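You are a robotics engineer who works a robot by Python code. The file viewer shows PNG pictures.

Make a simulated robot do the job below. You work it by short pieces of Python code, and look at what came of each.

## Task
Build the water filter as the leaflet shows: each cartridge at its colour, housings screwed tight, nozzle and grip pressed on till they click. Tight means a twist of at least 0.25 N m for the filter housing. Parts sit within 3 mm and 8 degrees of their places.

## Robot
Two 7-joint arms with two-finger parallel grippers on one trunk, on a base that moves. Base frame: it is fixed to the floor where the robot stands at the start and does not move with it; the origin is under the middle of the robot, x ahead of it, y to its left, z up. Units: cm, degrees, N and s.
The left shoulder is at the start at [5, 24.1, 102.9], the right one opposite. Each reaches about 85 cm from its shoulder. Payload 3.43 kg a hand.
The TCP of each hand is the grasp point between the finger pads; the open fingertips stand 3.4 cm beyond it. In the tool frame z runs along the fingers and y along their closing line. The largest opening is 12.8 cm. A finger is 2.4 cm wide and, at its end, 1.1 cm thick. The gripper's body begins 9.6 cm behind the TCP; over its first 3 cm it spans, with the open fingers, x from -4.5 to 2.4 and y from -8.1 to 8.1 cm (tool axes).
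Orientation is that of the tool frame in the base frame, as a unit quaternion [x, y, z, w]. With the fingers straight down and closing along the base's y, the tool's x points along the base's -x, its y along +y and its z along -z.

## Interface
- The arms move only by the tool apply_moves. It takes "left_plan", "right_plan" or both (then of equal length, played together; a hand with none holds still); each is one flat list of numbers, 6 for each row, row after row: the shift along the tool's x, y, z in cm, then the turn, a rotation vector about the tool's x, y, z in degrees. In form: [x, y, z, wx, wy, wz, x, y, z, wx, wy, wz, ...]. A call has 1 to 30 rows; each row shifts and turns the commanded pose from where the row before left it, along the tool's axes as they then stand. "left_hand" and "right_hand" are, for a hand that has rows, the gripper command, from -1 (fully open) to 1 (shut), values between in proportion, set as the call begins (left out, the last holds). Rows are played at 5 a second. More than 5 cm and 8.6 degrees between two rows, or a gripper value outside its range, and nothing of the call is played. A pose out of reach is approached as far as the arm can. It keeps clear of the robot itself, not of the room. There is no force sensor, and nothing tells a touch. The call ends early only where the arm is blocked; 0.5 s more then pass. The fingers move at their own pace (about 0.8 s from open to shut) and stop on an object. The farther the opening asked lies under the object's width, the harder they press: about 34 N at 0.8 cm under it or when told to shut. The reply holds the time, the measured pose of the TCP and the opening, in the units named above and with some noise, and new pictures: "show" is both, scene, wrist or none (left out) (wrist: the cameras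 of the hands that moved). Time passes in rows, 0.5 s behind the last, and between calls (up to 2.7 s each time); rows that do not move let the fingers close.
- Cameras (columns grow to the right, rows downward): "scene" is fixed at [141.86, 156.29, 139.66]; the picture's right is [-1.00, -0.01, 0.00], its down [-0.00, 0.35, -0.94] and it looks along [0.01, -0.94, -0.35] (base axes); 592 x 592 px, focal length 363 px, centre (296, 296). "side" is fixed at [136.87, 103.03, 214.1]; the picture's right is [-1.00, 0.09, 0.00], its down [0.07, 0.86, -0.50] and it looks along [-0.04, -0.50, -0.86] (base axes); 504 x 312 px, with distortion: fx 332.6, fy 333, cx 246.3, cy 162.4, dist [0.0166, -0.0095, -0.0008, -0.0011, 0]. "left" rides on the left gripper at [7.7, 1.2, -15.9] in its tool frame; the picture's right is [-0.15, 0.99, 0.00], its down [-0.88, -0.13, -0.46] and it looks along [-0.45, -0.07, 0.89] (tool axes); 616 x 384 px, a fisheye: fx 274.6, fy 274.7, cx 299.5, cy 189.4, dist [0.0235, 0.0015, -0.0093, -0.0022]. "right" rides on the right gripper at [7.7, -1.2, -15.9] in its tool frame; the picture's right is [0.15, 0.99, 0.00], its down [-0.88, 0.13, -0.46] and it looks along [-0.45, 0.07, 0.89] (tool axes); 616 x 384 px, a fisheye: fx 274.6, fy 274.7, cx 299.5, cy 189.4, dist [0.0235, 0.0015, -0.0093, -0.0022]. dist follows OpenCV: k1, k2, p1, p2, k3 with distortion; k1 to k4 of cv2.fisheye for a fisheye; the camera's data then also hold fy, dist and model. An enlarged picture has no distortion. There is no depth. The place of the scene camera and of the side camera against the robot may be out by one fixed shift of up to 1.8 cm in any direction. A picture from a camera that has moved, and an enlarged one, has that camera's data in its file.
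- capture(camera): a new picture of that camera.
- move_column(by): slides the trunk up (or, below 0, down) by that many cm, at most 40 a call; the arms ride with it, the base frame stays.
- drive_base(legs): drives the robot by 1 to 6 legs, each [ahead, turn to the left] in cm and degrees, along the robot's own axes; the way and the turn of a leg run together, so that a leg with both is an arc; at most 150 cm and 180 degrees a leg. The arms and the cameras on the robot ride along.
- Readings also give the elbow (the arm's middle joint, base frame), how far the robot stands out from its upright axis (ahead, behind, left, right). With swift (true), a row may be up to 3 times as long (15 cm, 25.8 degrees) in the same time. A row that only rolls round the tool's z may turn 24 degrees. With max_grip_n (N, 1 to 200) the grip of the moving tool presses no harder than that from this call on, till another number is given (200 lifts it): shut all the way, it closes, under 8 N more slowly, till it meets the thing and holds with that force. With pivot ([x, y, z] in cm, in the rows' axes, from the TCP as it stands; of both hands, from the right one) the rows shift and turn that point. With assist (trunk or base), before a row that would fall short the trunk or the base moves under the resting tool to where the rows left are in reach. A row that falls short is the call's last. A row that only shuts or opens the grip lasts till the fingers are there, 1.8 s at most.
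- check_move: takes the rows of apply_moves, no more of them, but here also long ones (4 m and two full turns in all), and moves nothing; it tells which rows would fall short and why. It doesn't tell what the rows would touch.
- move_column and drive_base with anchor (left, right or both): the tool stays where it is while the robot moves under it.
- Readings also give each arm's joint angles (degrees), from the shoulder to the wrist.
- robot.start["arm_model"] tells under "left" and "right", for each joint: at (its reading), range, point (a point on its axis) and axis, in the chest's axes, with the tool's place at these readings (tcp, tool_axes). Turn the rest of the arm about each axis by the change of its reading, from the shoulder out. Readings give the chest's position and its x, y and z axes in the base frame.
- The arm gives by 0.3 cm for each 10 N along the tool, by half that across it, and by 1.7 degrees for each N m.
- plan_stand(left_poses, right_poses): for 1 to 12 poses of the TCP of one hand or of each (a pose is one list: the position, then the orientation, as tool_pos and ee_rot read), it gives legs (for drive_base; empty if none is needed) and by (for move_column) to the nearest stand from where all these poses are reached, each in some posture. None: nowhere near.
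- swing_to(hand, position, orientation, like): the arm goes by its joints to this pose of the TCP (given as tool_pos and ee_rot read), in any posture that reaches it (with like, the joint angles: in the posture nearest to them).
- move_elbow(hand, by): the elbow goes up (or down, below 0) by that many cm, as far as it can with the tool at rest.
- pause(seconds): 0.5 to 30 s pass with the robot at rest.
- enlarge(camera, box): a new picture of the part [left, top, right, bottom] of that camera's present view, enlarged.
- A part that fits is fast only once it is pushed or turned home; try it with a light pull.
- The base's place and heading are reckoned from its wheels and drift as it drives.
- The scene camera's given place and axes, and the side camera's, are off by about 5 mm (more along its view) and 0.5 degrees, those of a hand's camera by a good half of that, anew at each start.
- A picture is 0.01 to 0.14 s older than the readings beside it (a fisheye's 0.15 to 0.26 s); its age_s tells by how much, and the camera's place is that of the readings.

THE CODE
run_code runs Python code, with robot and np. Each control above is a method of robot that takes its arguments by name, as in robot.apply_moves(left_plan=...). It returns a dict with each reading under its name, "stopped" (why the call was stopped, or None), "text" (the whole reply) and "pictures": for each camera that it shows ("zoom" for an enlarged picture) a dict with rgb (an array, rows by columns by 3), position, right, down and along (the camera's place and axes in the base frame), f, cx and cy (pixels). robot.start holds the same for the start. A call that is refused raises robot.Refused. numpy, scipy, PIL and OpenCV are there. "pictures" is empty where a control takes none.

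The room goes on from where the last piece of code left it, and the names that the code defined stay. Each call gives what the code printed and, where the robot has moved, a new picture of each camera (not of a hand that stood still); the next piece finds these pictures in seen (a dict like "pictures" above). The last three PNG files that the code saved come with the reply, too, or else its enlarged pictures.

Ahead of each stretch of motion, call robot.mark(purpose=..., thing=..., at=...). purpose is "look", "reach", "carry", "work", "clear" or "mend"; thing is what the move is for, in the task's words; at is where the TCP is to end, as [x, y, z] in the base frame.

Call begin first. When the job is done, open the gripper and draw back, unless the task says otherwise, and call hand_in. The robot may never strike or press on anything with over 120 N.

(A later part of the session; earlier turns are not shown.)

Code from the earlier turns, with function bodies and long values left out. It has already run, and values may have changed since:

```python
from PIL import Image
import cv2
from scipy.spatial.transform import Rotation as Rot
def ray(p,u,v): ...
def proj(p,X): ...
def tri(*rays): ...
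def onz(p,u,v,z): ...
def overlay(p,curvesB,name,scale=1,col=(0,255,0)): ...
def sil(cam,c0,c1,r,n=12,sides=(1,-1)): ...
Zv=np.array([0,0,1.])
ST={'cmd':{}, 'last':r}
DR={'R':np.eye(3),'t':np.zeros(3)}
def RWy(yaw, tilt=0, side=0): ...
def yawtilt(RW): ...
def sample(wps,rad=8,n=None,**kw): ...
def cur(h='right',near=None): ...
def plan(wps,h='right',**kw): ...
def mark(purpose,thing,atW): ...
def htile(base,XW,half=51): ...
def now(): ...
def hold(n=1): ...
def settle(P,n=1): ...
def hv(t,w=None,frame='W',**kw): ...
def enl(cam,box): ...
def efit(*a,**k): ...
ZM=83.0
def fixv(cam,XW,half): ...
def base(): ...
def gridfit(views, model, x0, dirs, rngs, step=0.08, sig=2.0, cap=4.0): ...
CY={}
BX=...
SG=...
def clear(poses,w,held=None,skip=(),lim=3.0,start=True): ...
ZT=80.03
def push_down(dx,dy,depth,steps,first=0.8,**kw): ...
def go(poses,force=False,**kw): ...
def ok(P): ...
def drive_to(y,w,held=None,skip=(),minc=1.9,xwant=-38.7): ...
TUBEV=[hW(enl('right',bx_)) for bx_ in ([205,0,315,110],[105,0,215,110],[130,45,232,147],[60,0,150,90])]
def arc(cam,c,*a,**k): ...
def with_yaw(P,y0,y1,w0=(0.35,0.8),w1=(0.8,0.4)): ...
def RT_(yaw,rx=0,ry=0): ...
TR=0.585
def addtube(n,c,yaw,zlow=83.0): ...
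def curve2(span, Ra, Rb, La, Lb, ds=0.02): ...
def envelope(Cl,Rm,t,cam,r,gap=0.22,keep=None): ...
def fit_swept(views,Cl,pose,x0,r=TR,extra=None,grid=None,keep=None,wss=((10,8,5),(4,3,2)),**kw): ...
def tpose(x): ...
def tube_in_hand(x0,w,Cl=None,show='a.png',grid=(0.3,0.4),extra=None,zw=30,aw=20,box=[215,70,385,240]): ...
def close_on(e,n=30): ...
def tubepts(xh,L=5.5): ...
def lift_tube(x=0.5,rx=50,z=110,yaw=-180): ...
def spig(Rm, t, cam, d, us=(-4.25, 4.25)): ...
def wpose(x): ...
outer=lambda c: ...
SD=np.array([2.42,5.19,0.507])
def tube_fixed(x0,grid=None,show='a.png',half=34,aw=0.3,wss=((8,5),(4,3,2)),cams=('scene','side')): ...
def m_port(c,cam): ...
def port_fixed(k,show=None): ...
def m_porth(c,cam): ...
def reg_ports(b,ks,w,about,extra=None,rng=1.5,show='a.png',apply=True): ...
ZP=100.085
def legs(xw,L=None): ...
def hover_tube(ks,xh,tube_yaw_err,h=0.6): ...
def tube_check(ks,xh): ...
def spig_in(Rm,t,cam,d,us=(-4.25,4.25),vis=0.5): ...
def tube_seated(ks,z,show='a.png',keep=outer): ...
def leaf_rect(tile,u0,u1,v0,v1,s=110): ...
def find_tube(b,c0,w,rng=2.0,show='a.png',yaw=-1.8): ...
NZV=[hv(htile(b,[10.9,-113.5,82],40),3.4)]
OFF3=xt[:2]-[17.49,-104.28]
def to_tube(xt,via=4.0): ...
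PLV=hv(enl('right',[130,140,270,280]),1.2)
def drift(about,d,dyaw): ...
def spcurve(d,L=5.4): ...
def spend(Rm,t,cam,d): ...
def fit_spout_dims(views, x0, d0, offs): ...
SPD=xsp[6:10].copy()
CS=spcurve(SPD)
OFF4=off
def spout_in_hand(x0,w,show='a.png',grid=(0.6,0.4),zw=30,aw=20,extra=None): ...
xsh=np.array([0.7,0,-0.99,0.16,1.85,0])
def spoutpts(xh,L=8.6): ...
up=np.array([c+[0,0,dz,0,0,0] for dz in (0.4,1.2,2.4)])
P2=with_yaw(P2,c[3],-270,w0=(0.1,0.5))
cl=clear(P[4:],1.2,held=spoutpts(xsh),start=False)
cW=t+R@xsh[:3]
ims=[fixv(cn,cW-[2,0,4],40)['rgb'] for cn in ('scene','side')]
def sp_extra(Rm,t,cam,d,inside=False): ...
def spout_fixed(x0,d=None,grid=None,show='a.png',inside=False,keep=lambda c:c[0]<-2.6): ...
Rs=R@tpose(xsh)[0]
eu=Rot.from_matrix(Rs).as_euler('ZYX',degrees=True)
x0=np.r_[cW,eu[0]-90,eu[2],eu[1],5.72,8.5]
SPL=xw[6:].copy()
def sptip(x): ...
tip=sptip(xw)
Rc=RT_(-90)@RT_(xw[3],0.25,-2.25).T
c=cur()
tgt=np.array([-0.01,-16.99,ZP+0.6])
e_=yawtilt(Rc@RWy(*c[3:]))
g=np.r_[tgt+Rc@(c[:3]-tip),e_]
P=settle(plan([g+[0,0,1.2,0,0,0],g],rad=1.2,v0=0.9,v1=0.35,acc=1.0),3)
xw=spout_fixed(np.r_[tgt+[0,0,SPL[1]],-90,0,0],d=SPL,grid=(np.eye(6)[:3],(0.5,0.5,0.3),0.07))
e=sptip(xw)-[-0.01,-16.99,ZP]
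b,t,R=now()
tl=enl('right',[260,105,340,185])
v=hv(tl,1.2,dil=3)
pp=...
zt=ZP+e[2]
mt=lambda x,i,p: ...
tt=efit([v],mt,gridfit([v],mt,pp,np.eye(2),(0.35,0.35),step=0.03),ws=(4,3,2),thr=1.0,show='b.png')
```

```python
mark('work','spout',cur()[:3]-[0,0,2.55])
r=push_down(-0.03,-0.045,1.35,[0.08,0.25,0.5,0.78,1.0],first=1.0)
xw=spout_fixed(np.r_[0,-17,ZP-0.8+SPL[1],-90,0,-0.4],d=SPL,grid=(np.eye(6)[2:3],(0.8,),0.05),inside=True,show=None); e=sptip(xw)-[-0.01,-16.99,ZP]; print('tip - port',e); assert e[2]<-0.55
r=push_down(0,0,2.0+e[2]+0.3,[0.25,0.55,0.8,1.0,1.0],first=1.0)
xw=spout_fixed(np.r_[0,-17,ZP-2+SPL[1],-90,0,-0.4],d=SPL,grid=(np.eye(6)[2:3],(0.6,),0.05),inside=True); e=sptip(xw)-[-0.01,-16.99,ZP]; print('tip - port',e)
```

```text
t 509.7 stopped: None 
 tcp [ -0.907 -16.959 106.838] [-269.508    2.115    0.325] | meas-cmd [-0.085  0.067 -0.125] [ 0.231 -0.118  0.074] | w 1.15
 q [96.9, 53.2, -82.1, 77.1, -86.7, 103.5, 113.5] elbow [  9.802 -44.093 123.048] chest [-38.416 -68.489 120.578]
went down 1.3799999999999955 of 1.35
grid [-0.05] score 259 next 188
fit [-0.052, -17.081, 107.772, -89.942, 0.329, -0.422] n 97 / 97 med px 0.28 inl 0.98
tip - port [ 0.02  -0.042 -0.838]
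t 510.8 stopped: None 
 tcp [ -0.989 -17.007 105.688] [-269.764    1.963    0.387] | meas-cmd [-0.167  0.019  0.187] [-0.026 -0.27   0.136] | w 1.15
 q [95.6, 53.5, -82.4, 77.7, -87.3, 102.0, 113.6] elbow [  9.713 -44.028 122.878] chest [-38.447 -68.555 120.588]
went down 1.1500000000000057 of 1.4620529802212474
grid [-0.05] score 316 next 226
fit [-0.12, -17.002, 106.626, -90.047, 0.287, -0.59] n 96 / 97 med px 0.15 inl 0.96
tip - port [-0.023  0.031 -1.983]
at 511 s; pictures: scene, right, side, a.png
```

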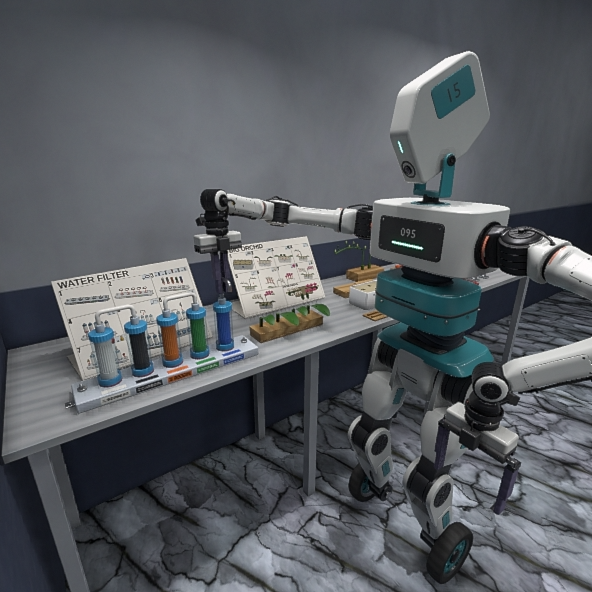

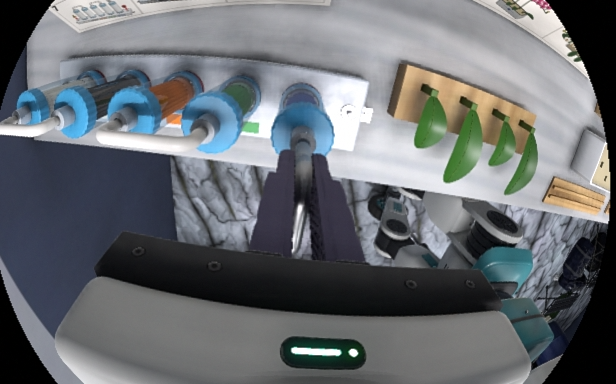

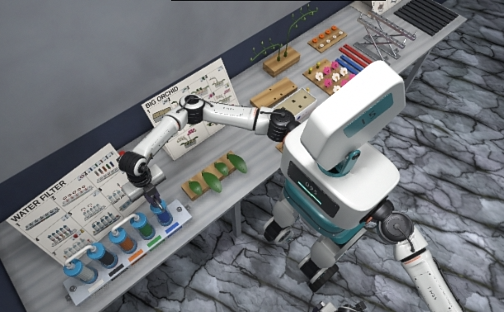

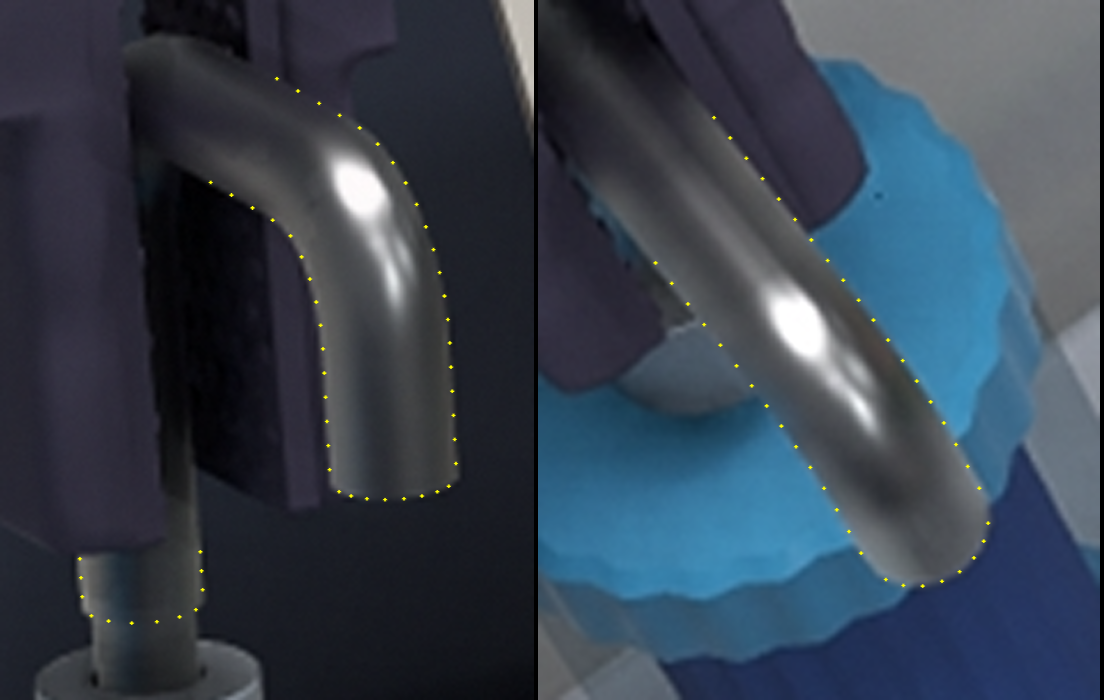

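```python
def m_noz(c,cam,d,ax=Zv,base=True):
    # d: R,H, barb z, barb r, top z, top r
    c=np.array(c,float); ax=np.array(ax,float)/np.linalg.norm(ax)
    L=[arc(cam,c+ax*d[1],d[0],(-128,128),30,ax=ax),arc(cam,c+ax*d[4],d[5],'all',16,ax=ax),arc(cam,c+ax*d[2],d[3],'near',10,ax=ax,span=85)]
    if base: L+=[arc(cam,c,d[0],'near',20,ax=ax,span=75)]
    return L
ND=np.array([1.2,1.3,2.3,0.65,3.4,0.48])
vs=[NZV[0],NZV[1],NZV[2],TUBEV[3]]; inits=[]
for v,c0 in zip(vs,([10.9+OFF3[0],-113+OFF3[1]],[10.9+OFF3[0],-113+OFF3[1]],[10.9+OFF4[0],-113+OFF4[1]],[10.9,-114.5])):
    im=v['rgb'].astype(float); m=(im[...,0]>2.2*im[...,2])&(im[...,1]>0.68*im[...,0])&(im[...,0]>90)&(im[...,2]<60); n,lab,st,cen=cv2.connectedComponentsWithStats(m.astype(np.uint8))
    uv0=proj(v,[*c0,81.3])[0]; j=1+np.argmin([np.linalg.norm(cen[i]-uv0)+(1e4 if st[i,4]<800 else 0) for i in range(1,n)]); c_=onz(v,*cen[j],81.4)
    inits+=list(gridfit([v],lambda x,i,p:m_noz([x[0],x[1],ZT],p['position'],ND),c_[:2],np.eye(2),(0.6,0.6),step=0.04))
xn=efit(vs,lambda x,i,p:m_noz([x[6+2*i],x[7+2*i],ZT],p['position'],x[:6]),np.r_[ND,inits],ws=(12,8,6,4,3,2),thr=1.0,show='a.png',prior=lambda x:(x[:6]-ND)*1.0)
print(xn[6:].reshape(-1,2)-[OFF3,OFF3,OFF4,[0,0]])
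Image.fromarray(np.hstack([PLV['rgb'],cv2.resize(fixv('side',[10,-112,84],24)['rgb'],(995,616))])).save('b.png')
```

```text
grid [ 0.04 -0.08] score 275 next 131
grid [0.12 0.16] score 217 next 101
grid [0.04 0.04] score 239 next 121
grid [0.16 0.2 ] score 276 next 160
fit [1.163, 1.468, 2.593, 0.715, 3.577, 0.56, 10.673, -115.226, 10.74, -115.434, 10.516, -114.432, 11.546, -112.876] n 278 / 304 med px 0.29 inl 0.91
[[  11.266 -112.824]
 [  11.333 -113.032]
 [  11.223 -112.809]
 [  11.546 -112.876]]
at 511 s; pictures: a.png, b.png
```

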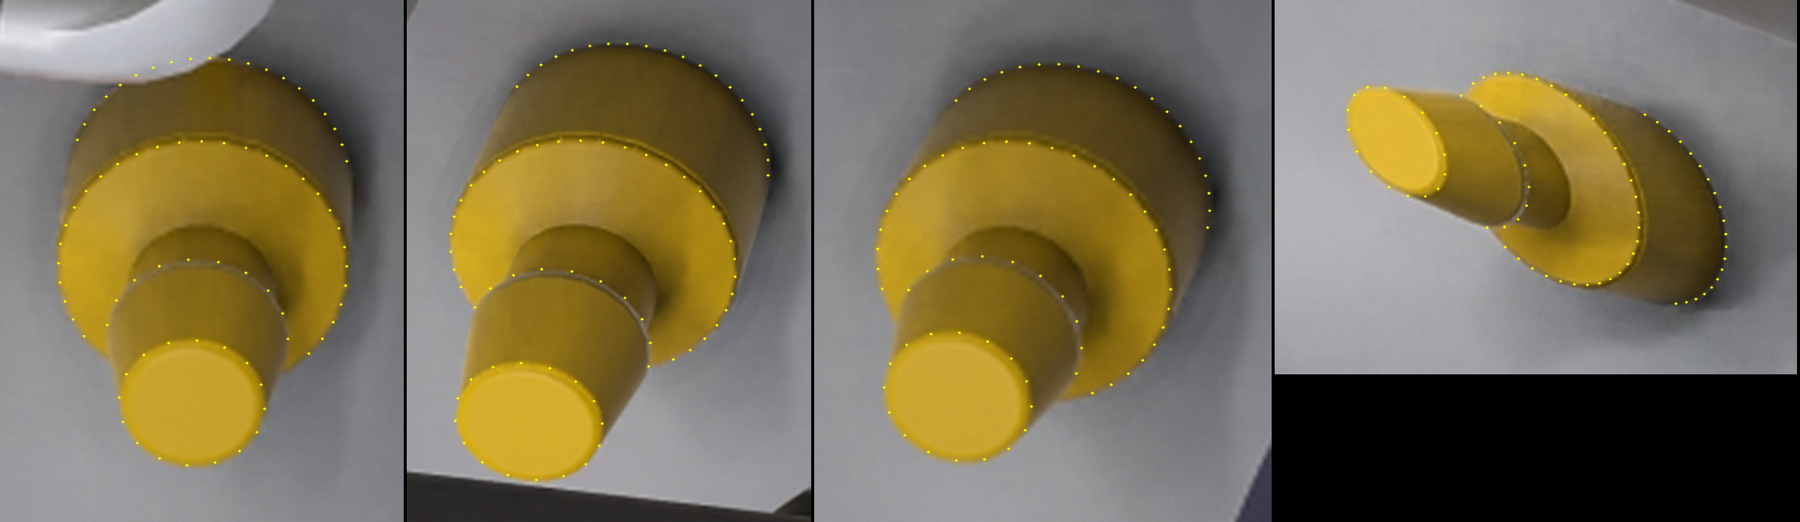

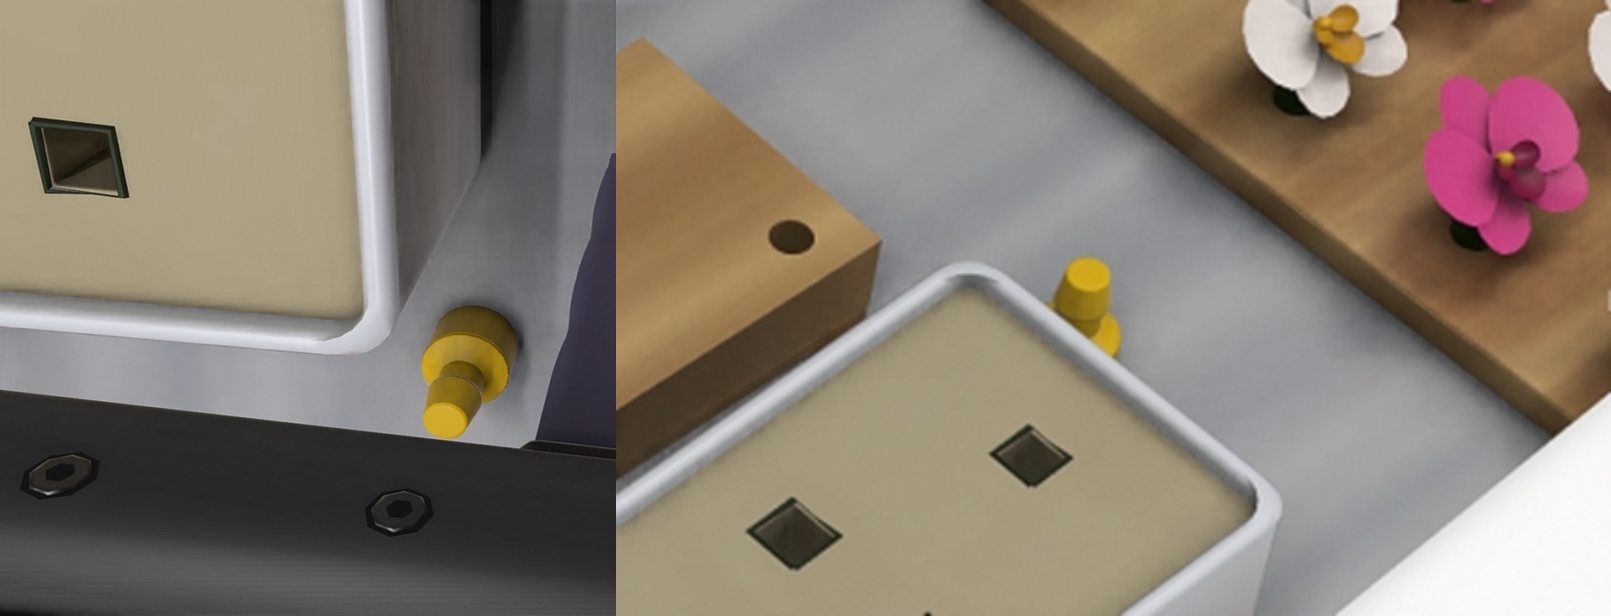

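```python
ND=xn[:6].copy(); CY['nozzle']=[(11.3,-112.9,1.2,80.05,83.6)]
o3=np.r_[OFF3,0]
cb=onz(PLV,482,163,ZT)-o3; print('planter bottom corner',cb)
for z in (87.5,88.2,88.9): print(z,'rim outer end',onz(PLV,200,345,z)-o3,onz(PLV,0,330,z)-o3,'rim outer side',onz(PLV,399,200,z)-o3)
sd=fixv('side',[10,-112,84],24); s_=sd['rgb'].shape[0]/616
print('rim corner triangulated',tri(ray(sd,(965-616)*s_,268*s_),(lambda o,d:(o-o3,d))(*ray(PLV,368,335))))
print('flower board edge',onz(sd,(1100-616)*s_,115*s_,ZT),onz(sd,(1500-616)*s_,400*s_,ZT))
def m_end(x,i,p,d=None):
    d=x[3:] if d is None else d; c=np.array(x[:3]); cam=p['position']
    return [arc(cam,c,d[0],'near',14,span=75),arc(cam,c+Zv*d[1],d[0],(-130,130),24),sil(cam,c+Zv*(d[1]+0.15),c+Zv*(d[3]-0.3),d[2],5),arc(cam,c+Zv*d[3],d[4],'far',6,span=70)]
d0=np.array([1.1,0.55,0.4,1.7,0.28]); EP={}
for s,nm in ((1,'a.png'),(-1,'b.png')):
    fv=[fixv(cn,[0,s*23.8,84],20) for cn in ('scene','side')]
    EP[s]=efit(fv,m_end,np.r_[0,s*23.8,ZM,d0],ws=(6,4,3,2),thr=1.0,show=nm,prior=lambda x:np.r_[(x[2]-ZM)*10,(x[3:]-d0)*2])
p=fixv('scene',[15,40,85],70); Image.fromarray(overlay(p,np.array([[xx,yy,ZT] for xx in np.arange(-12,46,3.) for yy in (38,40,42,44)]))if False else p['rgb']).save('c.png'); PWALL=p
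```

```text
planter bottom corner [  11.491 -107.499   80.03 ]
87.5 rim outer end [   7.691 -108.452   87.5  ] [   3.924 -108.515   87.5  ] rim outer side [  11.639 -104.89    87.5  ]
88.2 rim outer end [   8.083 -107.929   88.2  ] [   4.482 -107.988   88.2  ] rim outer side [  11.857 -104.523   88.2  ]
88.9 rim outer end [   8.474 -107.405   88.9  ] [   5.04  -107.462   88.9  ] rim outer side [  12.075 -104.156   88.9  ]
rim corner triangulated (array([  11.085, -107.523,   87.892]), [0.05422366085838324, 0.05422366085838921])
flower board edge [  16.861 -120.115   80.03 ] [   3.306 -120.673   80.03 ]
fit [0.036, 23.818, 82.963, 1.096, 0.628, 0.397, 1.728, 0.394] n 102 / 108 med px 0.29 inl 0.86
fit [0.02, -23.8, 82.996, 1.096, 0.622, 0.391, 1.783, 0.3] n 108 / 108 med px 0.22 inl 0.89
at 511 s; pictures: a.png, b.png, c.png
```

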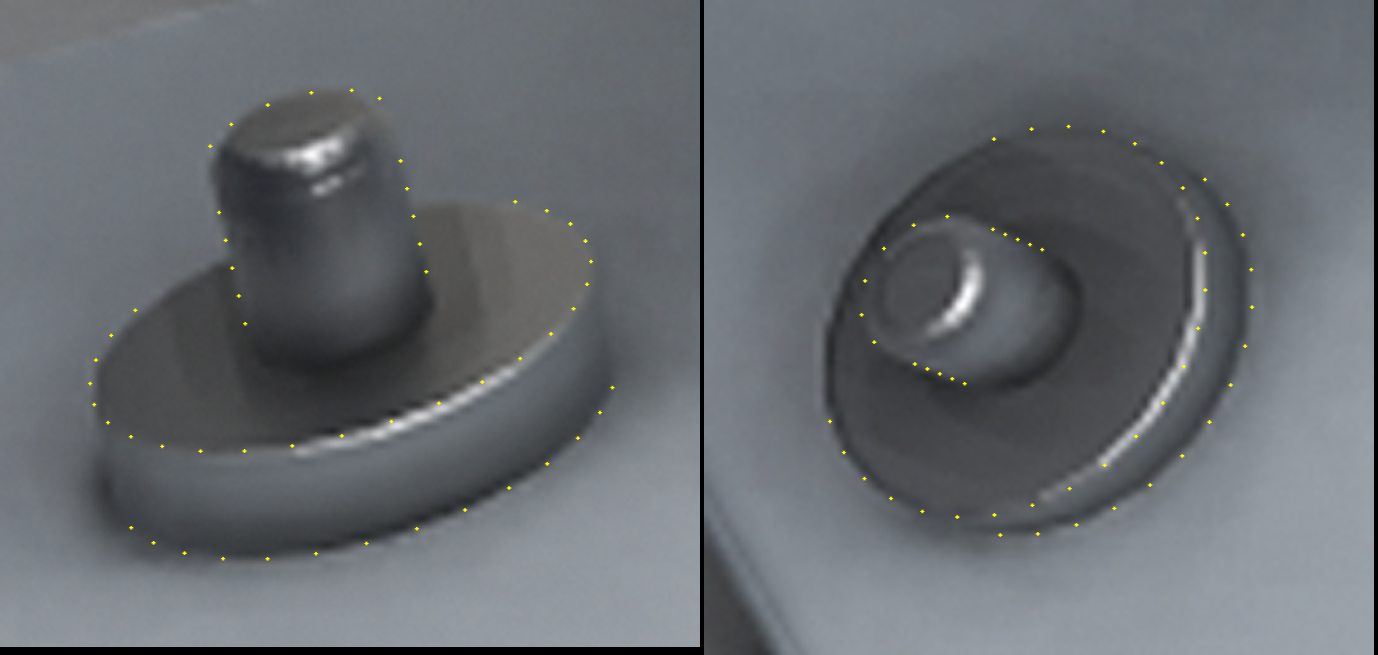

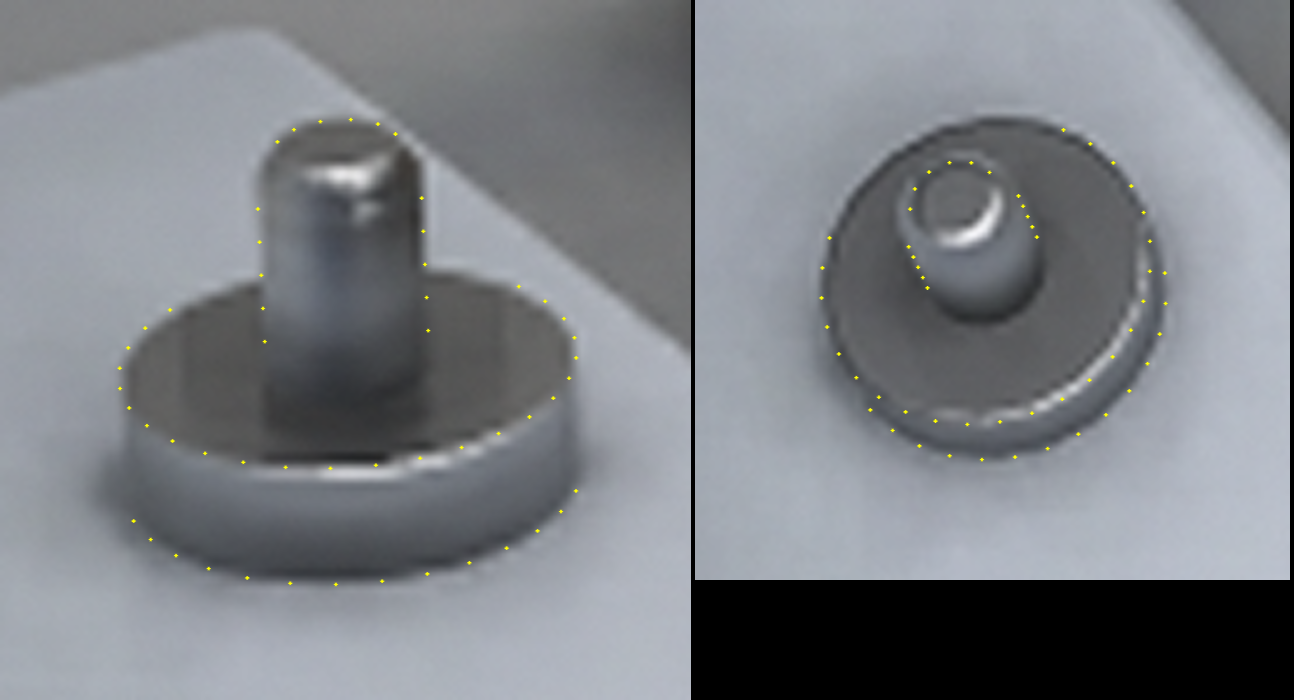

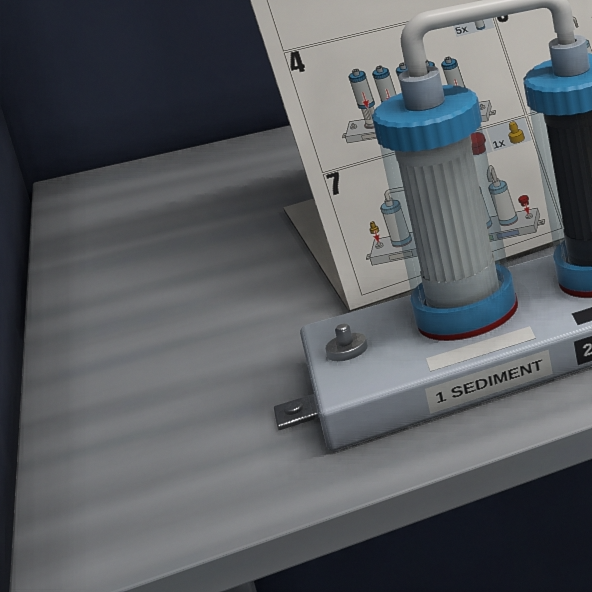

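```python
print('table end',onz(PWALL,33,182,ZT),onz(PWALL,22,400,ZT),onz(PWALL,12,585,ZT),'stand',onz(PWALL,285,208,ZT))
BX['planter']=((-0.2,11.9),(-108.2,-81.5),(80.05,88.3))
SG['SP']=[(np.array([0,-17,100.]),np.array([0,-17,106.6])),(np.array([0,-17,106.6]),np.array([-6.2,-17,106.6])),(np.array([-6.2,-17,106.6]),np.array([-6.2,-17,103.8]))]
def grip_pose(baseW,yaw,tilt,low):
    # TCP such that the lowest fingertip corner is 'low' above the part's bottom, and the part's axis crosses the pad's middle 0.75 above that
    Rm=RWy(yaw,tilt,0); zt=low+1.2*abs(np.sin(np.radians(tilt)))
    p=np.array(baseW,float)+[0,0,zt]-Rm[:,2]*3.4; mid=p+Rm[:,2]*(3.4-0.5); p[:2]+=np.array(baseW[:2])-mid[:2]; return np.r_[p,yaw,tilt,0]
print(RWy(-180,10,0)[:,2],RWy(-180,10,0)[:,0])
for yaw,tl in ((-180,-8),(-180,-10),(-180,-12),(-180,10),(-165,-10),(-150,-10),(-195,-10),(-210,-10)):
    print(yaw,tl); clear([grip_pose([0,23.8,83.6],yaw,tl,0.25)]*2,4.2,start=False,lim=4.5,skip=('manifold','table')); clear([grip_pose([11.3,-112.9,ZT],yaw,tl,0.25)]*2,4.4,start=False,skip=('nozzle','table'))
```

```text
table end [45.244 40.955 80.03 ] [10.938 40.85  80.03 ] [-8.365 40.82  80.03 ] stand [29.074 25.164 80.03 ]
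[ 0.    -0.174 -0.985] [-0.     0.985 -0.174]
-180 -8
clearance {'pin1': (3.5, [0.0, 23.4, 87.4, -180.0]), 'H1': (0.0, [0.0, 23.4, 87.4, -180.0]), 'T12': (-0.5, [0.0, 23.4, 87.4, -180.0])}
clearance {'tubeblock': (0.9, [11.3, -113.3, 83.8, -180.0])}
-180 -10
clearance {'pin1': (3.5, [0.0, 23.3, 87.4, -180.0]), 'H1': (0.0, [0.0, 23.3, 87.4, -180.0]), 'T12': (-0.5, [0.0, 23.3, 87.4, -180.0])}
clearance {'tubeblock': (0.9, [11.3, -113.4, 83.8, -180.0])}
-180 -12
clearance {'pin1': (3.5, [0.0, 23.2, 87.4, -180.0]), 'H1': (0.0, [0.0, 23.2, 87.4, -180.0]), 'T12': (-0.5, [0.0, 23.2, 87.4, -180.0])}
clearance {'tubeblock': (0.9, [11.3, -113.5, 83.9, -180.0])}
-180 10
clearance {'pin1': (3.5, [-0.0, 24.3, 87.4, -180.0]), 'H1': (1.6, [-0.0, 24.3, 87.4, -180.0]), 'wall2': (2.9, [-0.0, 24.3, 87.4, -180.0]), 'T12': (4.4, [-0.0, 24.3, 87.4, -180.0])}
clearance {'planter': (2.1, [11.3, -112.4, 83.8, -180.0]), 'tubeblock': (0.9, [11.3, -112.4, 83.8, -180.0])}
-165 -10
clearance {'pin1': (2.9, [0.1, 23.3, 87.4, -165.0]), 'H1': (0.0, [0.1, 23.3, 87.4, -165.0]), 'T12': (-0.1, [0.1, 23.3, 87.4, -165.0])}
clearance {'tubeblock': (1.0, [11.4, -113.4, 83.8, -165.0])}
-150 -10
clearance {'pin1': (2.2, [0.3, 23.4, 87.4, -150.0]), 'H1': (0.0, [0.3, 23.4, 87.4, -150.0]), 'T12': (-0.1, [0.3, 23.4, 87.4, -150.0])}
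clearance {'planter': (2.5, [11.6, -113.3, 83.8, -150.0]), 'tubeblock': (0.8, [11.6, -113.3, 83.8, -150.0])}
-195 -10
clearance {'pin1': (2.9, [-0.1, 23.3, 87.4, -195.0]), 'H1': (0.0, [-0.1, 23.3, 87.4, -195.0]), 'T12': (-0.1, [-0.1, 23.3, 87.4, -195.0])}
clearance {'planter': (2.6, [11.2, -113.4, 83.8, -195.0]), 'tubeblock': (0.9, [11.2, -113.4, 83.8, -195.0])}
-210 -10
clearance {'pin1': (2.2, [-0.3, 23.4, 87.4, -210.0]), 'H1': (0.0, [-0.3, 23.4, 87.4, -210.0]), 'T12': (-0.1, [-0.3, 23.4, 87.4, -210.0])}
clearance {'planter': (2.0, [11.0, -113.3, 83.8, -210.0]), 'tubeblock': (1.6, [11.0, -113.3, 83.8, -210.0])}
at 511 s; pictures: none, as the robot has not moved
```

```python
print('block corner',onz(sd,(881-616)*s_,240*s_,83.0),onz(sd,(645-616)*s_,38*s_,83.0))
NW=4.3; c=cur(); g=np.array([11.3,base()[0][1]+36,97.5,-190,11,0])
P=sample([c,c+[3.0,0,3.6,0,0,0],np.r_[9.5,-19,107.5,c[3],3,0],np.r_[g[:3],c[3],11,0]],rad=3.5,v0=1.1,v1=0.8,n=14); P=with_yaw(P,c[3],g[3],w0=(0,0,0.3,0.8)); print(np.round(P[:,:5],1))
cl=clear(P,NW); assert all(v[0]>1.1 for v in cl.values()); print(ok(P))
mark('clear','spout',g); r=go(np.vstack([hold(1),P]),width=NW)
xw=fit_swept([fixv(cn,[-2,-17,104],30) for cn in ('scene','side')],CS,wpose,np.r_[-0.2,-17,106.6,-90,0,-1.5],extra=lambda Rm,t,cam,x:spend(Rm,t,cam,SPD)+[arc(cam,t-Rm[:,2]*SPL[0],TR,'near',6,ax=Rm[:,2],span=60)],show='b.png',wss=((12,8,5),(4,3,2)))
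print('spout tip - port',sptip(xw)-[-0.01,-16.99,ZP])
```

```text
block corner [  15.851 -110.328   83.   ] [  24.79 -110.71   83.  ]
[[  -0.5  -17.   105.9 -269.7    2.2]
 [   0.5  -17.   107.  -269.7    2.2]
 [   2.2  -17.2  108.2 -267.4    2.3]
 [   4.7  -17.7  108.5 -261.2    2.5]
 [   7.   -18.4  108.  -253.5    2.8]
 [   8.9  -19.7  107.  -245.7    3.4]
 [   9.8  -21.6  105.6 -238.     4.5]
 [  10.1  -23.6  104.1 -230.3    5.7]
 [  10.4  -25.6  102.6 -222.5    6.9]
 [  10.6  -27.6  101.1 -214.8    8.1]
 [  10.9  -29.6   99.6 -207.     9.3]
 [  11.1  -31.2   98.5 -199.3   10.2]
 [  11.3  -32.2   97.7 -193.1   10.8]
 [  11.3  -32.6   97.5 -190.    11. ]]
clearance {'H5': (2.2, [-0.8, -17.0, 105.5, -269.7]), 'SP': (1.4, [1.3, -17.1, 107.6, -268.6])}
OK
t 514.7 stopped: None 
 tcp [ 11.33  -32.332  97.368] [-189.85    10.91    -0.181] | meas-cmd [ 0.03   0.223 -0.132] [ 0.15  -0.09  -0.181] | w 4.33
 q [84.3, 81.4, -83.4, 94.0, -86.5, 101.3, 22.0] elbow [ 16.305 -57.757 119.838] chest [-38.415 -68.503 120.578]
fit [-0.591, -16.999, 106.62, -89.568, 0.096, -5.131] n 168 / 170 med px 0.28 inl 0.93
spout tip - port [ 0.181  0.011 -1.955]
at 515 s; pictures: scene, right, side, b.png
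```

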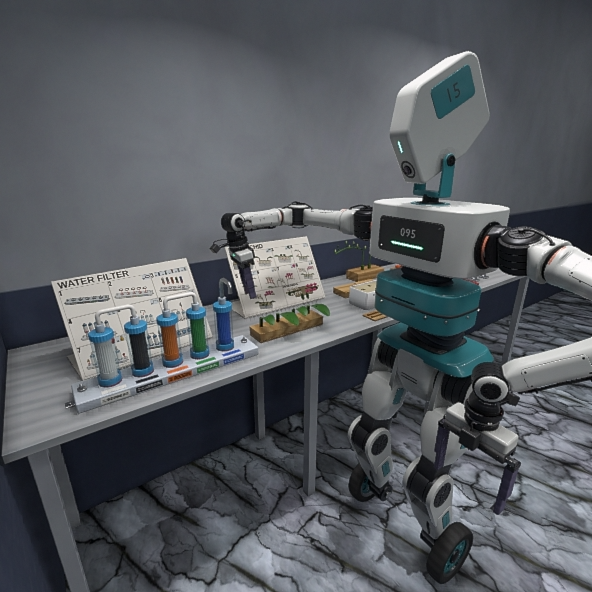

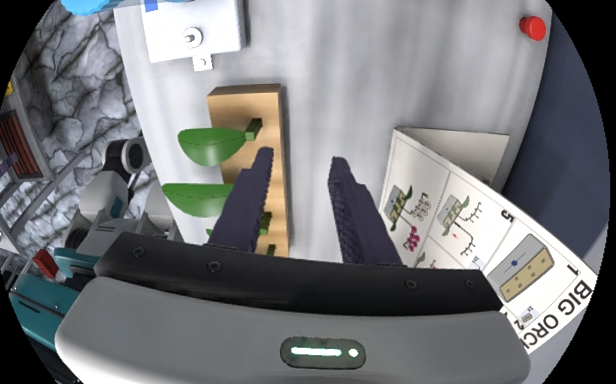

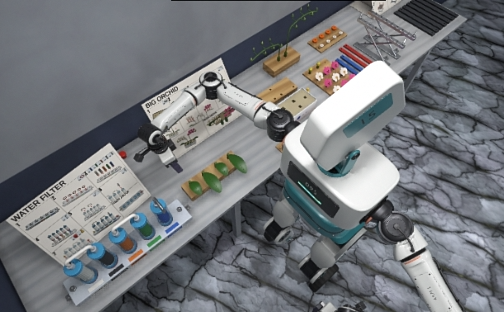

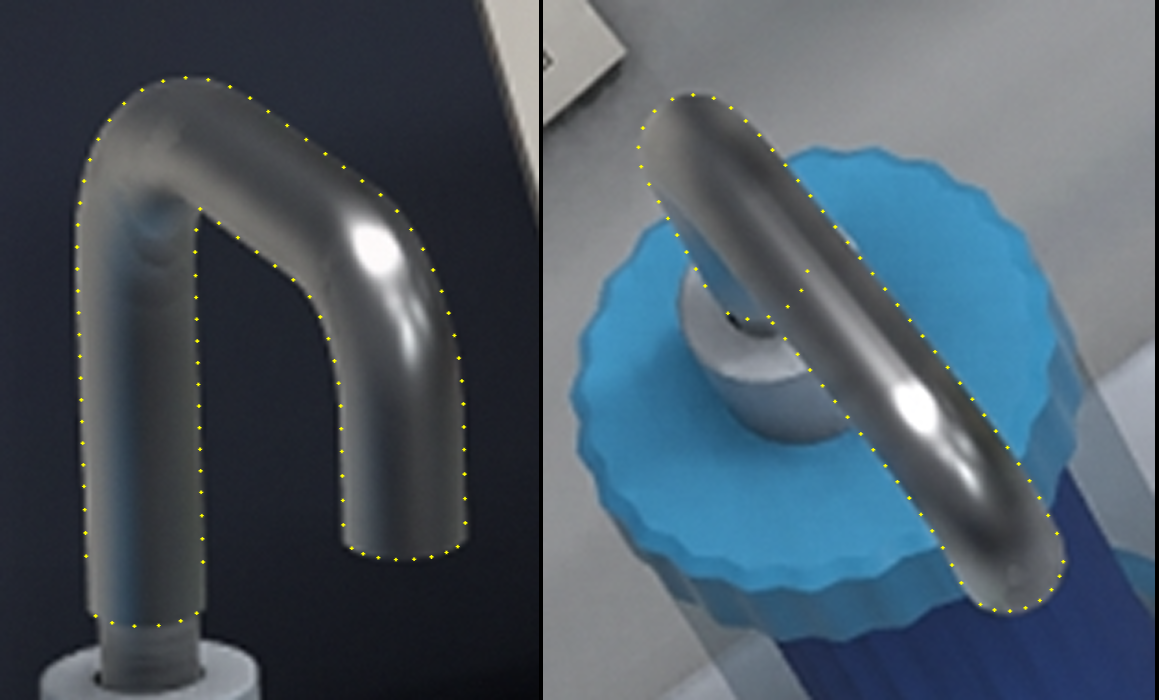

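```python
b,t,R=now(); GRV=[hv(htile(b,[39.95,-19.85,81.3],30),NW)]
def spout_state(show='b.png'):
    x=fit_swept([fixv(cn,[-2,-17,104],30) for cn in ('scene','side')],CS,wpose,np.r_[-0.55,-17,106.6,-90,0,-4.5],extra=lambda Rm,t,cam,x:spend(Rm,t,cam,SPD)+[arc(cam,t-Rm[:,2]*SPL[0],TR,'near',6,ax=Rm[:,2],span=60)],show=show,wss=((12,8,5),(4,3,2)))
    print('spout tip - port',sptip(x)-[-0.01,-16.99,ZP]); return x
BX['tubeblock']=((15.8,25.8),(-110.4,-85),(80.05,83))
mark('reach','nozzle',[11.3,-112.4,83.8]); r=drive_to(-113.0,NW)
b,t,R=now()
def find_part(b,xy,w,model,z0=ZT,rng=2.6,show='a.png',half=45):
    v=hv(htile(b,[*xy,z0+1.5],half),w); mod=lambda x,i,p:model([x[0],x[1],z0],p['position'])
    x0=gridfit([v],mod,xy,np.eye(2),(rng,rng),step=0.06); return efit([v],mod,x0,ws=(8,5,3,2),thr=1.0,show=show)
mN=lambda c,cam:m_noz(c,cam,ND)
xn=find_part(b,[11.0,-114.3],NW,mN); spout_state(None)
```

```text
now [ 11.322 -32.426  97.308] [-189.888   11.113   -0.084] | -cmd [ 0.022  0.129 -0.192] [ 0.112  0.113 -0.084]
clearance {}
moved 80.12746470468163 heading 40.10413673793832 -> 41.09968997860942
t 519.0 stopped: None 
 tcp [   9.71  -111.624   97.318] [-189.015   10.94    -0.15 ] | meas-cmd [-0.034  0.194 -0.182] [-0.011 -0.06  -0.15 ] | w 4.33
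 q [84.3, 81.4, -83.3, 94.0, -86.5, 101.3, 22.1] elbow [  15.103 -136.644  120.278] chest [ -39.339 -148.625  120.298]
(array([ -39.339, -148.625]), np.float64(0.11633139894960998))
now [   9.84  -111.704   97.516] [-188.996   11.108   -0.157] | -cmd [ 0.065 -0.04   0.099] [ 0.009  0.089 -0.034]
grid [-0.44  0.46] score 290 next 150
fit [10.537, -113.833] n 76 / 76 med px 0.32 inl 0.95
fit [-0.614, -16.999, 106.626, -89.597, 0.141, -5.104] n 168 / 170 med px 0.27 inl 0.94
spout tip - port [ 0.154  0.017 -1.95 ]
at 519 s; pictures: scene, right, left, side, a.png
```

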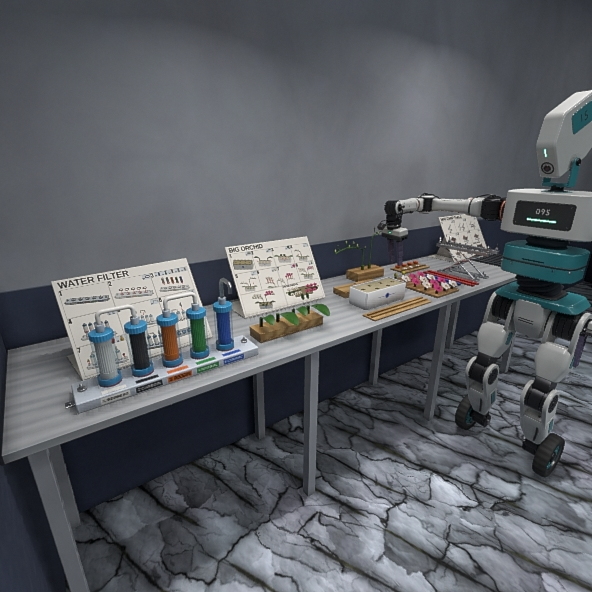

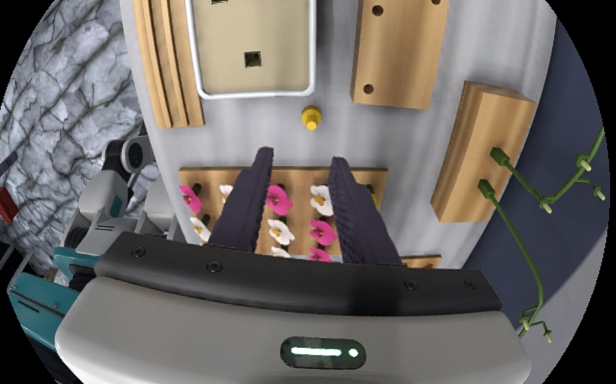

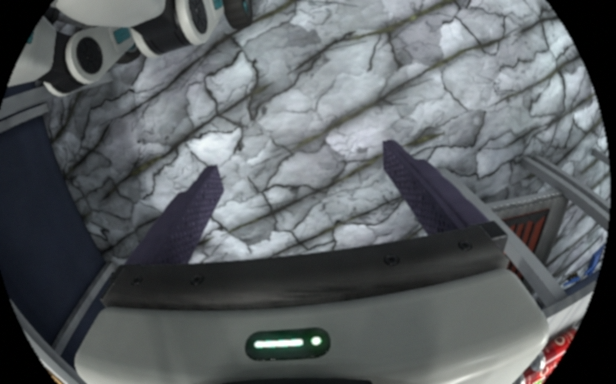

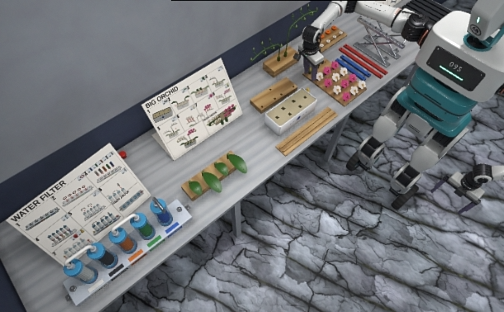

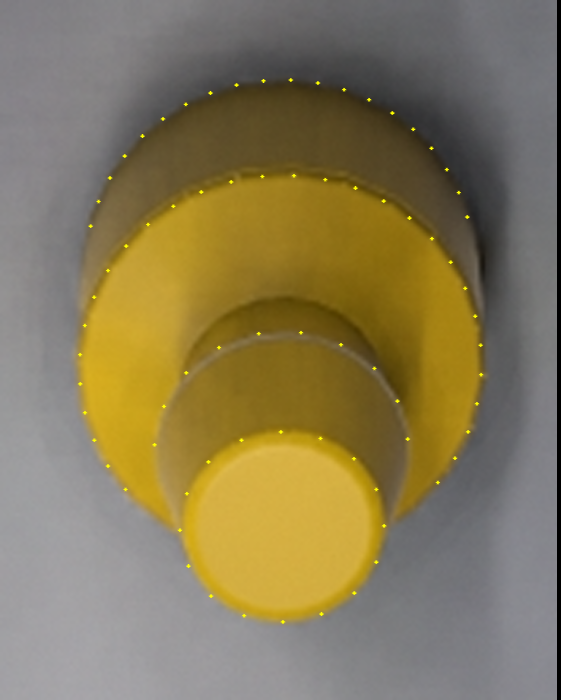

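```python
LOCn=np.r_[xn-[11.3,-112.9],0]; DR['t']=DR['t']-LOCn*1.0     # work in the map's frame here; undone after the lift
g=grip_pose([11.3,-112.75,ZT],-205,11,0.35)
P=settle(plan([g+[0,0,7,0,0,0],g],rad=3.5,v0=1.2,v1=0.35,acc=1.1,vmax=3.5),3); cl=clear(P,NW,skip=('table',)); assert all(v[0]>0.7 for v in cl.values())
mark('reach','nozzle',g); r=go(P); b,t,R=now()
def part_in_hand(x0,w,model,show='a.png',grid=(0.6,0.5,0.3),aw=100,zw=0.0,box=[255,110,345,200],dil=3):
    # x: bottom centre in the tool frame, axis slopes
    tl=enl('right',box); v=hv(tl,w,'T',dil=dil); ST['tile']=tl; x0=np.array(x0,float)
    mod=lambda x,i,p:model(x[:3],p['position'],np.array([x[3],x[4],-1.]))
    x=gridfit([v],mod,x0,np.eye(5)[:3],grid,step=0.05)
    return efit([v],mod,x,ws=(8,5,3,2),thr=1.0,show=show,prior=lambda x:np.r_[(x[3:5]-x0[3:5])*aw,(x[2]-x0[2])*zw])
mNa=lambda c,cam,ax:m_noz(c,cam,ND,ax)
def in_tool(XW,t,R): a=R.T@Zv; return np.r_[R.T@(np.array(XW)-t),a[0]/-a[2],a[1]/-a[2]]
x0=in_tool([11.3,-112.75,ZT],t,R); print(x0); e=part_in_hand(x0,NW,mNa,aw=1000,zw=5); print('nozzle in W',t+R@e[:3])
```

```text
clearance {'planter': (0.4, [11.5, -112.2, 83.9, -205.0]), 'nozzle': (0.9, [11.5, -112.2, 83.9, -205.0]), 'tubeblock': (2.4, [11.5, -112.2, 83.9, -205.0])}
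Traceback (most recent call last):
  File "code194", line 3, in <module>
    P=settle(plan([g+[0,0,7,0,0,0],g],rad=3.5,v0=1.2,v1=0.35,acc=1.1,vmax=3.5),3); cl=clear(P,NW,skip=('table',)); assert all(v[0]>0.7 for v in cl.values())
                                                                                                                          ~~~^^^^^^^^^^^^^^^^^^^^^^^^^^^^^^^
AssertionError
at 519 s; pictures: none, as the robot has not moved
```

```python
g=grip_pose([11.3,-112.8,ZT],-184,11,0.35)
P=settle(plan([g+[0,0,7,0,0,0],g],rad=3.5,v0=1.2,v1=0.35,acc=1.1,vmax=3.5),3); cl=clear(P,NW,skip=('table',)); assert all(v[0]>0.7 for v in cl.values())
mark('reach','nozzle',g); r=go(P); b,t,R=now()
def part_in_hand(x0,w,model,show='a.png',grid=(0.6,0.5,0.3),aw=100,zw=0.0,box=[255,110,345,200],dil=3,extra=None):
    # x: bottom centre in the tool frame, axis slopes
    tl=enl('right',box); v=hv(tl,w,'T',dil=dil,extra=extra); ST['tile']=tl; x0=np.array(x0,float)
    mod=lambda x,i,p:model(x[:3],p['position'],np.array([x[3],x[4],-1.]))
    x=gridfit([v],mod,x0,np.eye(5)[:3],grid,step=0.05)
    return efit([v],mod,x,ws=(8,5,3,2),thr=1.0,show=show,prior=lambda x:np.r_[(x[3:5]-x0[3:5])*aw,(x[2]-x0[2])*zw])
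mNa=lambda c,cam,ax:m_noz(c,cam,ND,ax)
def in_tool(XW,t,R): a=R.T@Zv; return np.r_[R.T@(np.array(XW)-t),a[0]/-a[2],a[1]/-a[2]]
x0=in_tool([11.3,-112.8,ZT],t,R); print(x0); e=part_in_hand(x0,NW,mNa,aw=1000,zw=5); print('nozzle in W',t+R@e[:3]); Image.fromarray(ST['tile']['rgb']).save('b.png')
```

```text
clearance {'planter': (1.6, [11.3, -112.2, 83.9, -184.0]), 'nozzle': (0.9, [11.3, -112.2, 84.3, -184.0]), 'tubeblock': (1.5, [11.3, -112.2, 83.9, -184.0])}
t 521.6 stopped: None 
 tcp [  11.365 -112.104   83.948] [-184.087   10.927    0.107] | meas-cmd [0.027 0.144 0.001] [-0.087 -0.073  0.107] | w 4.33
 q [69.3, 79.5, -90.3, 90.9, -91.2, 79.9, 15.6] elbow [  15.608 -135.673  117.678] chest [ -38.502 -147.836  120.548]
now [  11.273 -112.178   83.975] [-184.239   10.818    0.008] | -cmd [-0.066  0.07   0.029] [-0.239 -0.182  0.008]
[ 0.133  0.072  3.991 -0.191  0.   ]
grid [-0.35  0.1   0.3 ] score 206 next 204
fit [-0.053, 0.129, 3.949, -0.191, 0.0] n 59 / 76 med px 0.62 inl 0.83
nozzle in W [  11.344 -112.978   80.106]
at 522 s; pictures: scene, right, side, a.png, b.png
```

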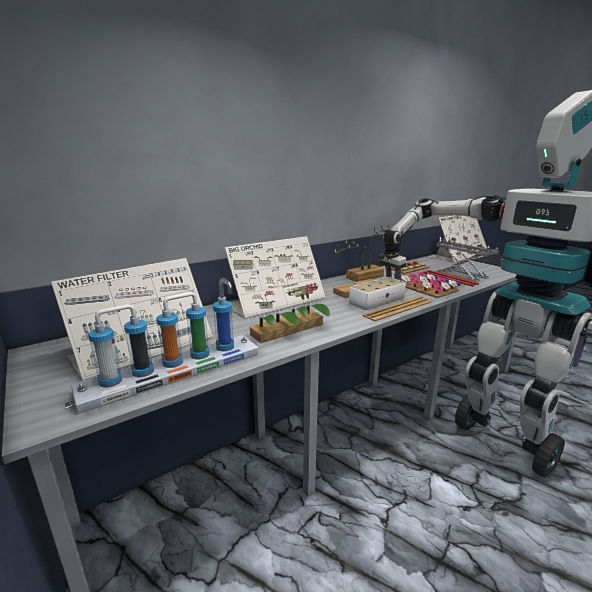

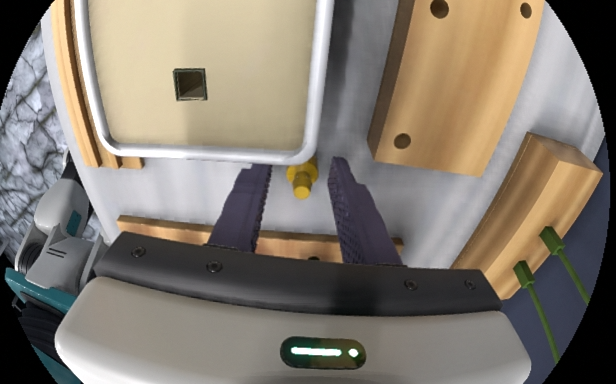

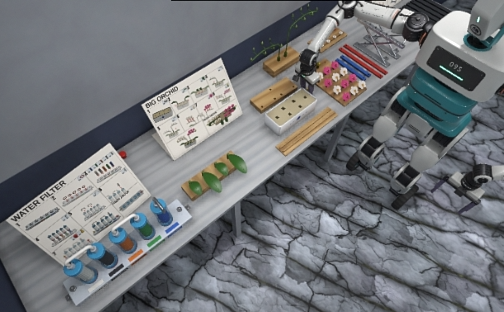

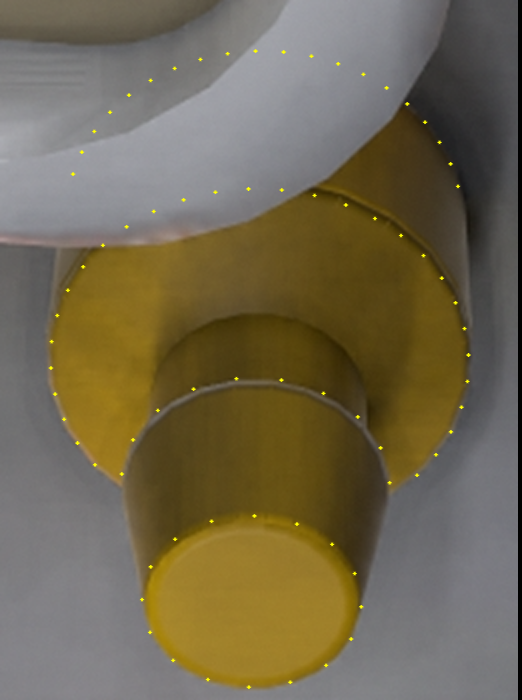

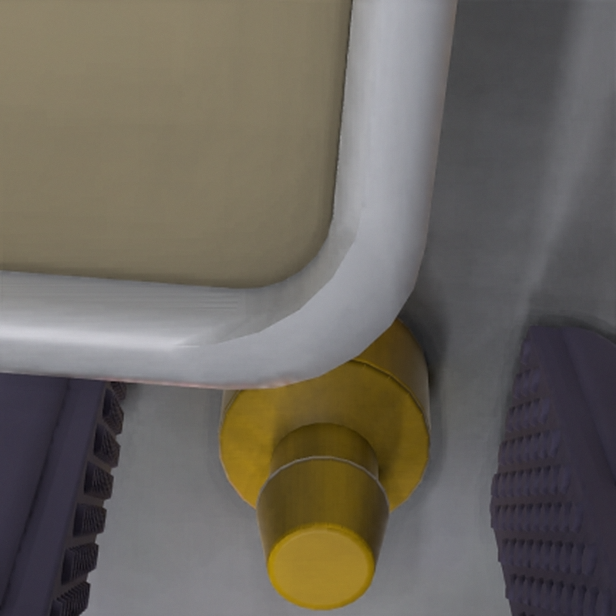

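```python
import inspect
print(cur())
```

```text
[  11.339 -112.248   83.947 -184.      11.       0.   ]
at 522 s; pictures: none, as the robot has not moved
```

```python
b,t,R=now()
print(e, NW, LOCn)
x=part_in_hand(e,NW,mNa)
print(x)
from PIL import Image
Image.fromarray(b['rgb']).save('b.png')
```

```text
now [  11.273 -112.178   83.975] [-184.239   10.818    0.008] | -cmd [-0.066  0.07   0.029] [-0.239 -0.182  0.008]
[-0.053  0.129  3.949 -0.191  0.   ] 4.3 [-0.763 -0.933  0.   ]
grid [-0.05 -0.    0.1 ] score 205 next 135
fit [-0.049, 0.111, 3.982, -0.2, 0.009] n 63 / 76 med px 0.46 inl 0.76
[-0.049  0.111  3.982 -0.2    0.009]
at 522 s; pictures: a.png, b.png
```

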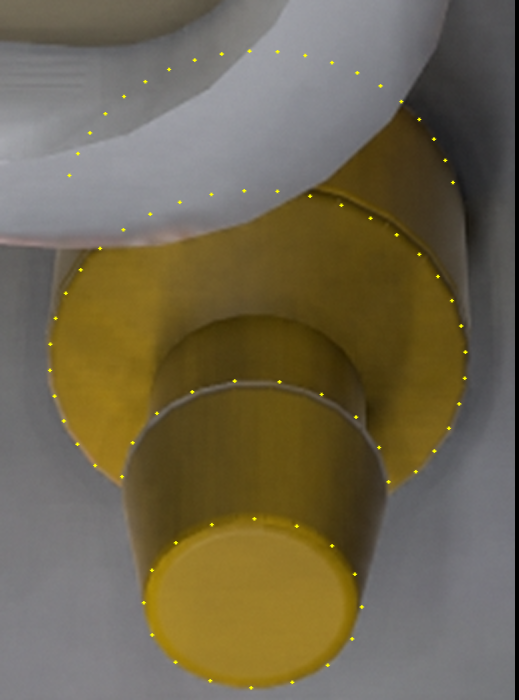

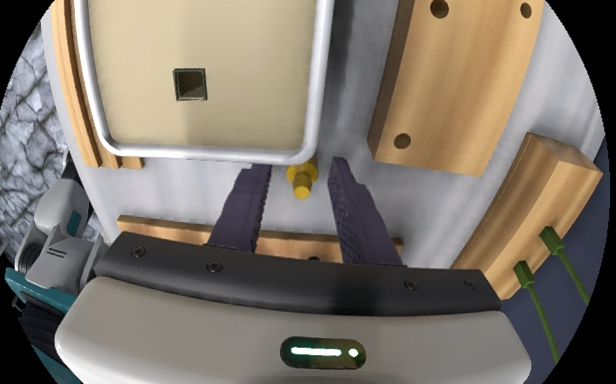

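```python
mark('reach','nozzle',cur())
r=close_on(np.array([-0.18,0.11]),n=200)
print(r['text'][:600])
b,t,R=now()
W_N=2.33
xn=part_in_hand([0.13,0,3.97,-0.191,0],W_N,mNa)
print(xn)
Image.fromarray(b['rgb']).save('b.png')
```

```text
centre by [-0.18  0.11]
t 522.7 stopped: None 
 tcp [  11.373 -112.309   83.878] [-184.087   10.927    0.107] | meas-cmd [-0.063  0.123 -0.103] [-0.087 -0.073  0.107] | w 2.24
 q [69.2, 79.9, -90.3, 91.2, -91.2, 79.8, 15.5] elbow [  15.628 -135.756  117.818] chest [ -38.502 -147.836  120.548]
t: 522.7
left_tool_pos: [40.45, 42.87, 75.93]
left_ee_rot: [-0.352, 0.936, 0.0, -0.001]
left_gripper_width: 12.81
left_joint angles: [68.2, 75.6, -112.6, 123.3, -122.3, 58.3, -121.7]
left_elbow: [16.24, 48.57, 115.95]
right_tool_pos: [100.63, -15.28, 83.83]
right_ee_rot: [0.944, 0.315, -0.09, 0.031]
right_gripper_width: 2.24
right_joint angles: [69.2, 79.9, -90.3, 91.2, -91.2, 79.8, 15.5]
right_elbow: [85.72, -33.87, 117.77]
right joints allow a turn about the tool's z of: [150.0, -180.0]
trunk travel left (down, up): [-37.5, 2.6]
robot x, y, heading: [41.46, -0.81, 41.1]
stands out: [48.5, 28
now [  11.475 -112.263   84.085] [-184.156   10.869    0.054] | -cmd [0.039 0.169 0.105] [-0.156 -0.131  0.054]
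grid [-0.25  0.05  0.2 ] score 181 next 162
fit [-0.049, 0.044, 4.022, -0.191, -0.009] n 48 / 76 med px 0.34 inl 0.75
[-0.049  0.044  4.022 -0.191 -0.009]
at 523 s; pictures: scene, right, side, a.png, b.png
```

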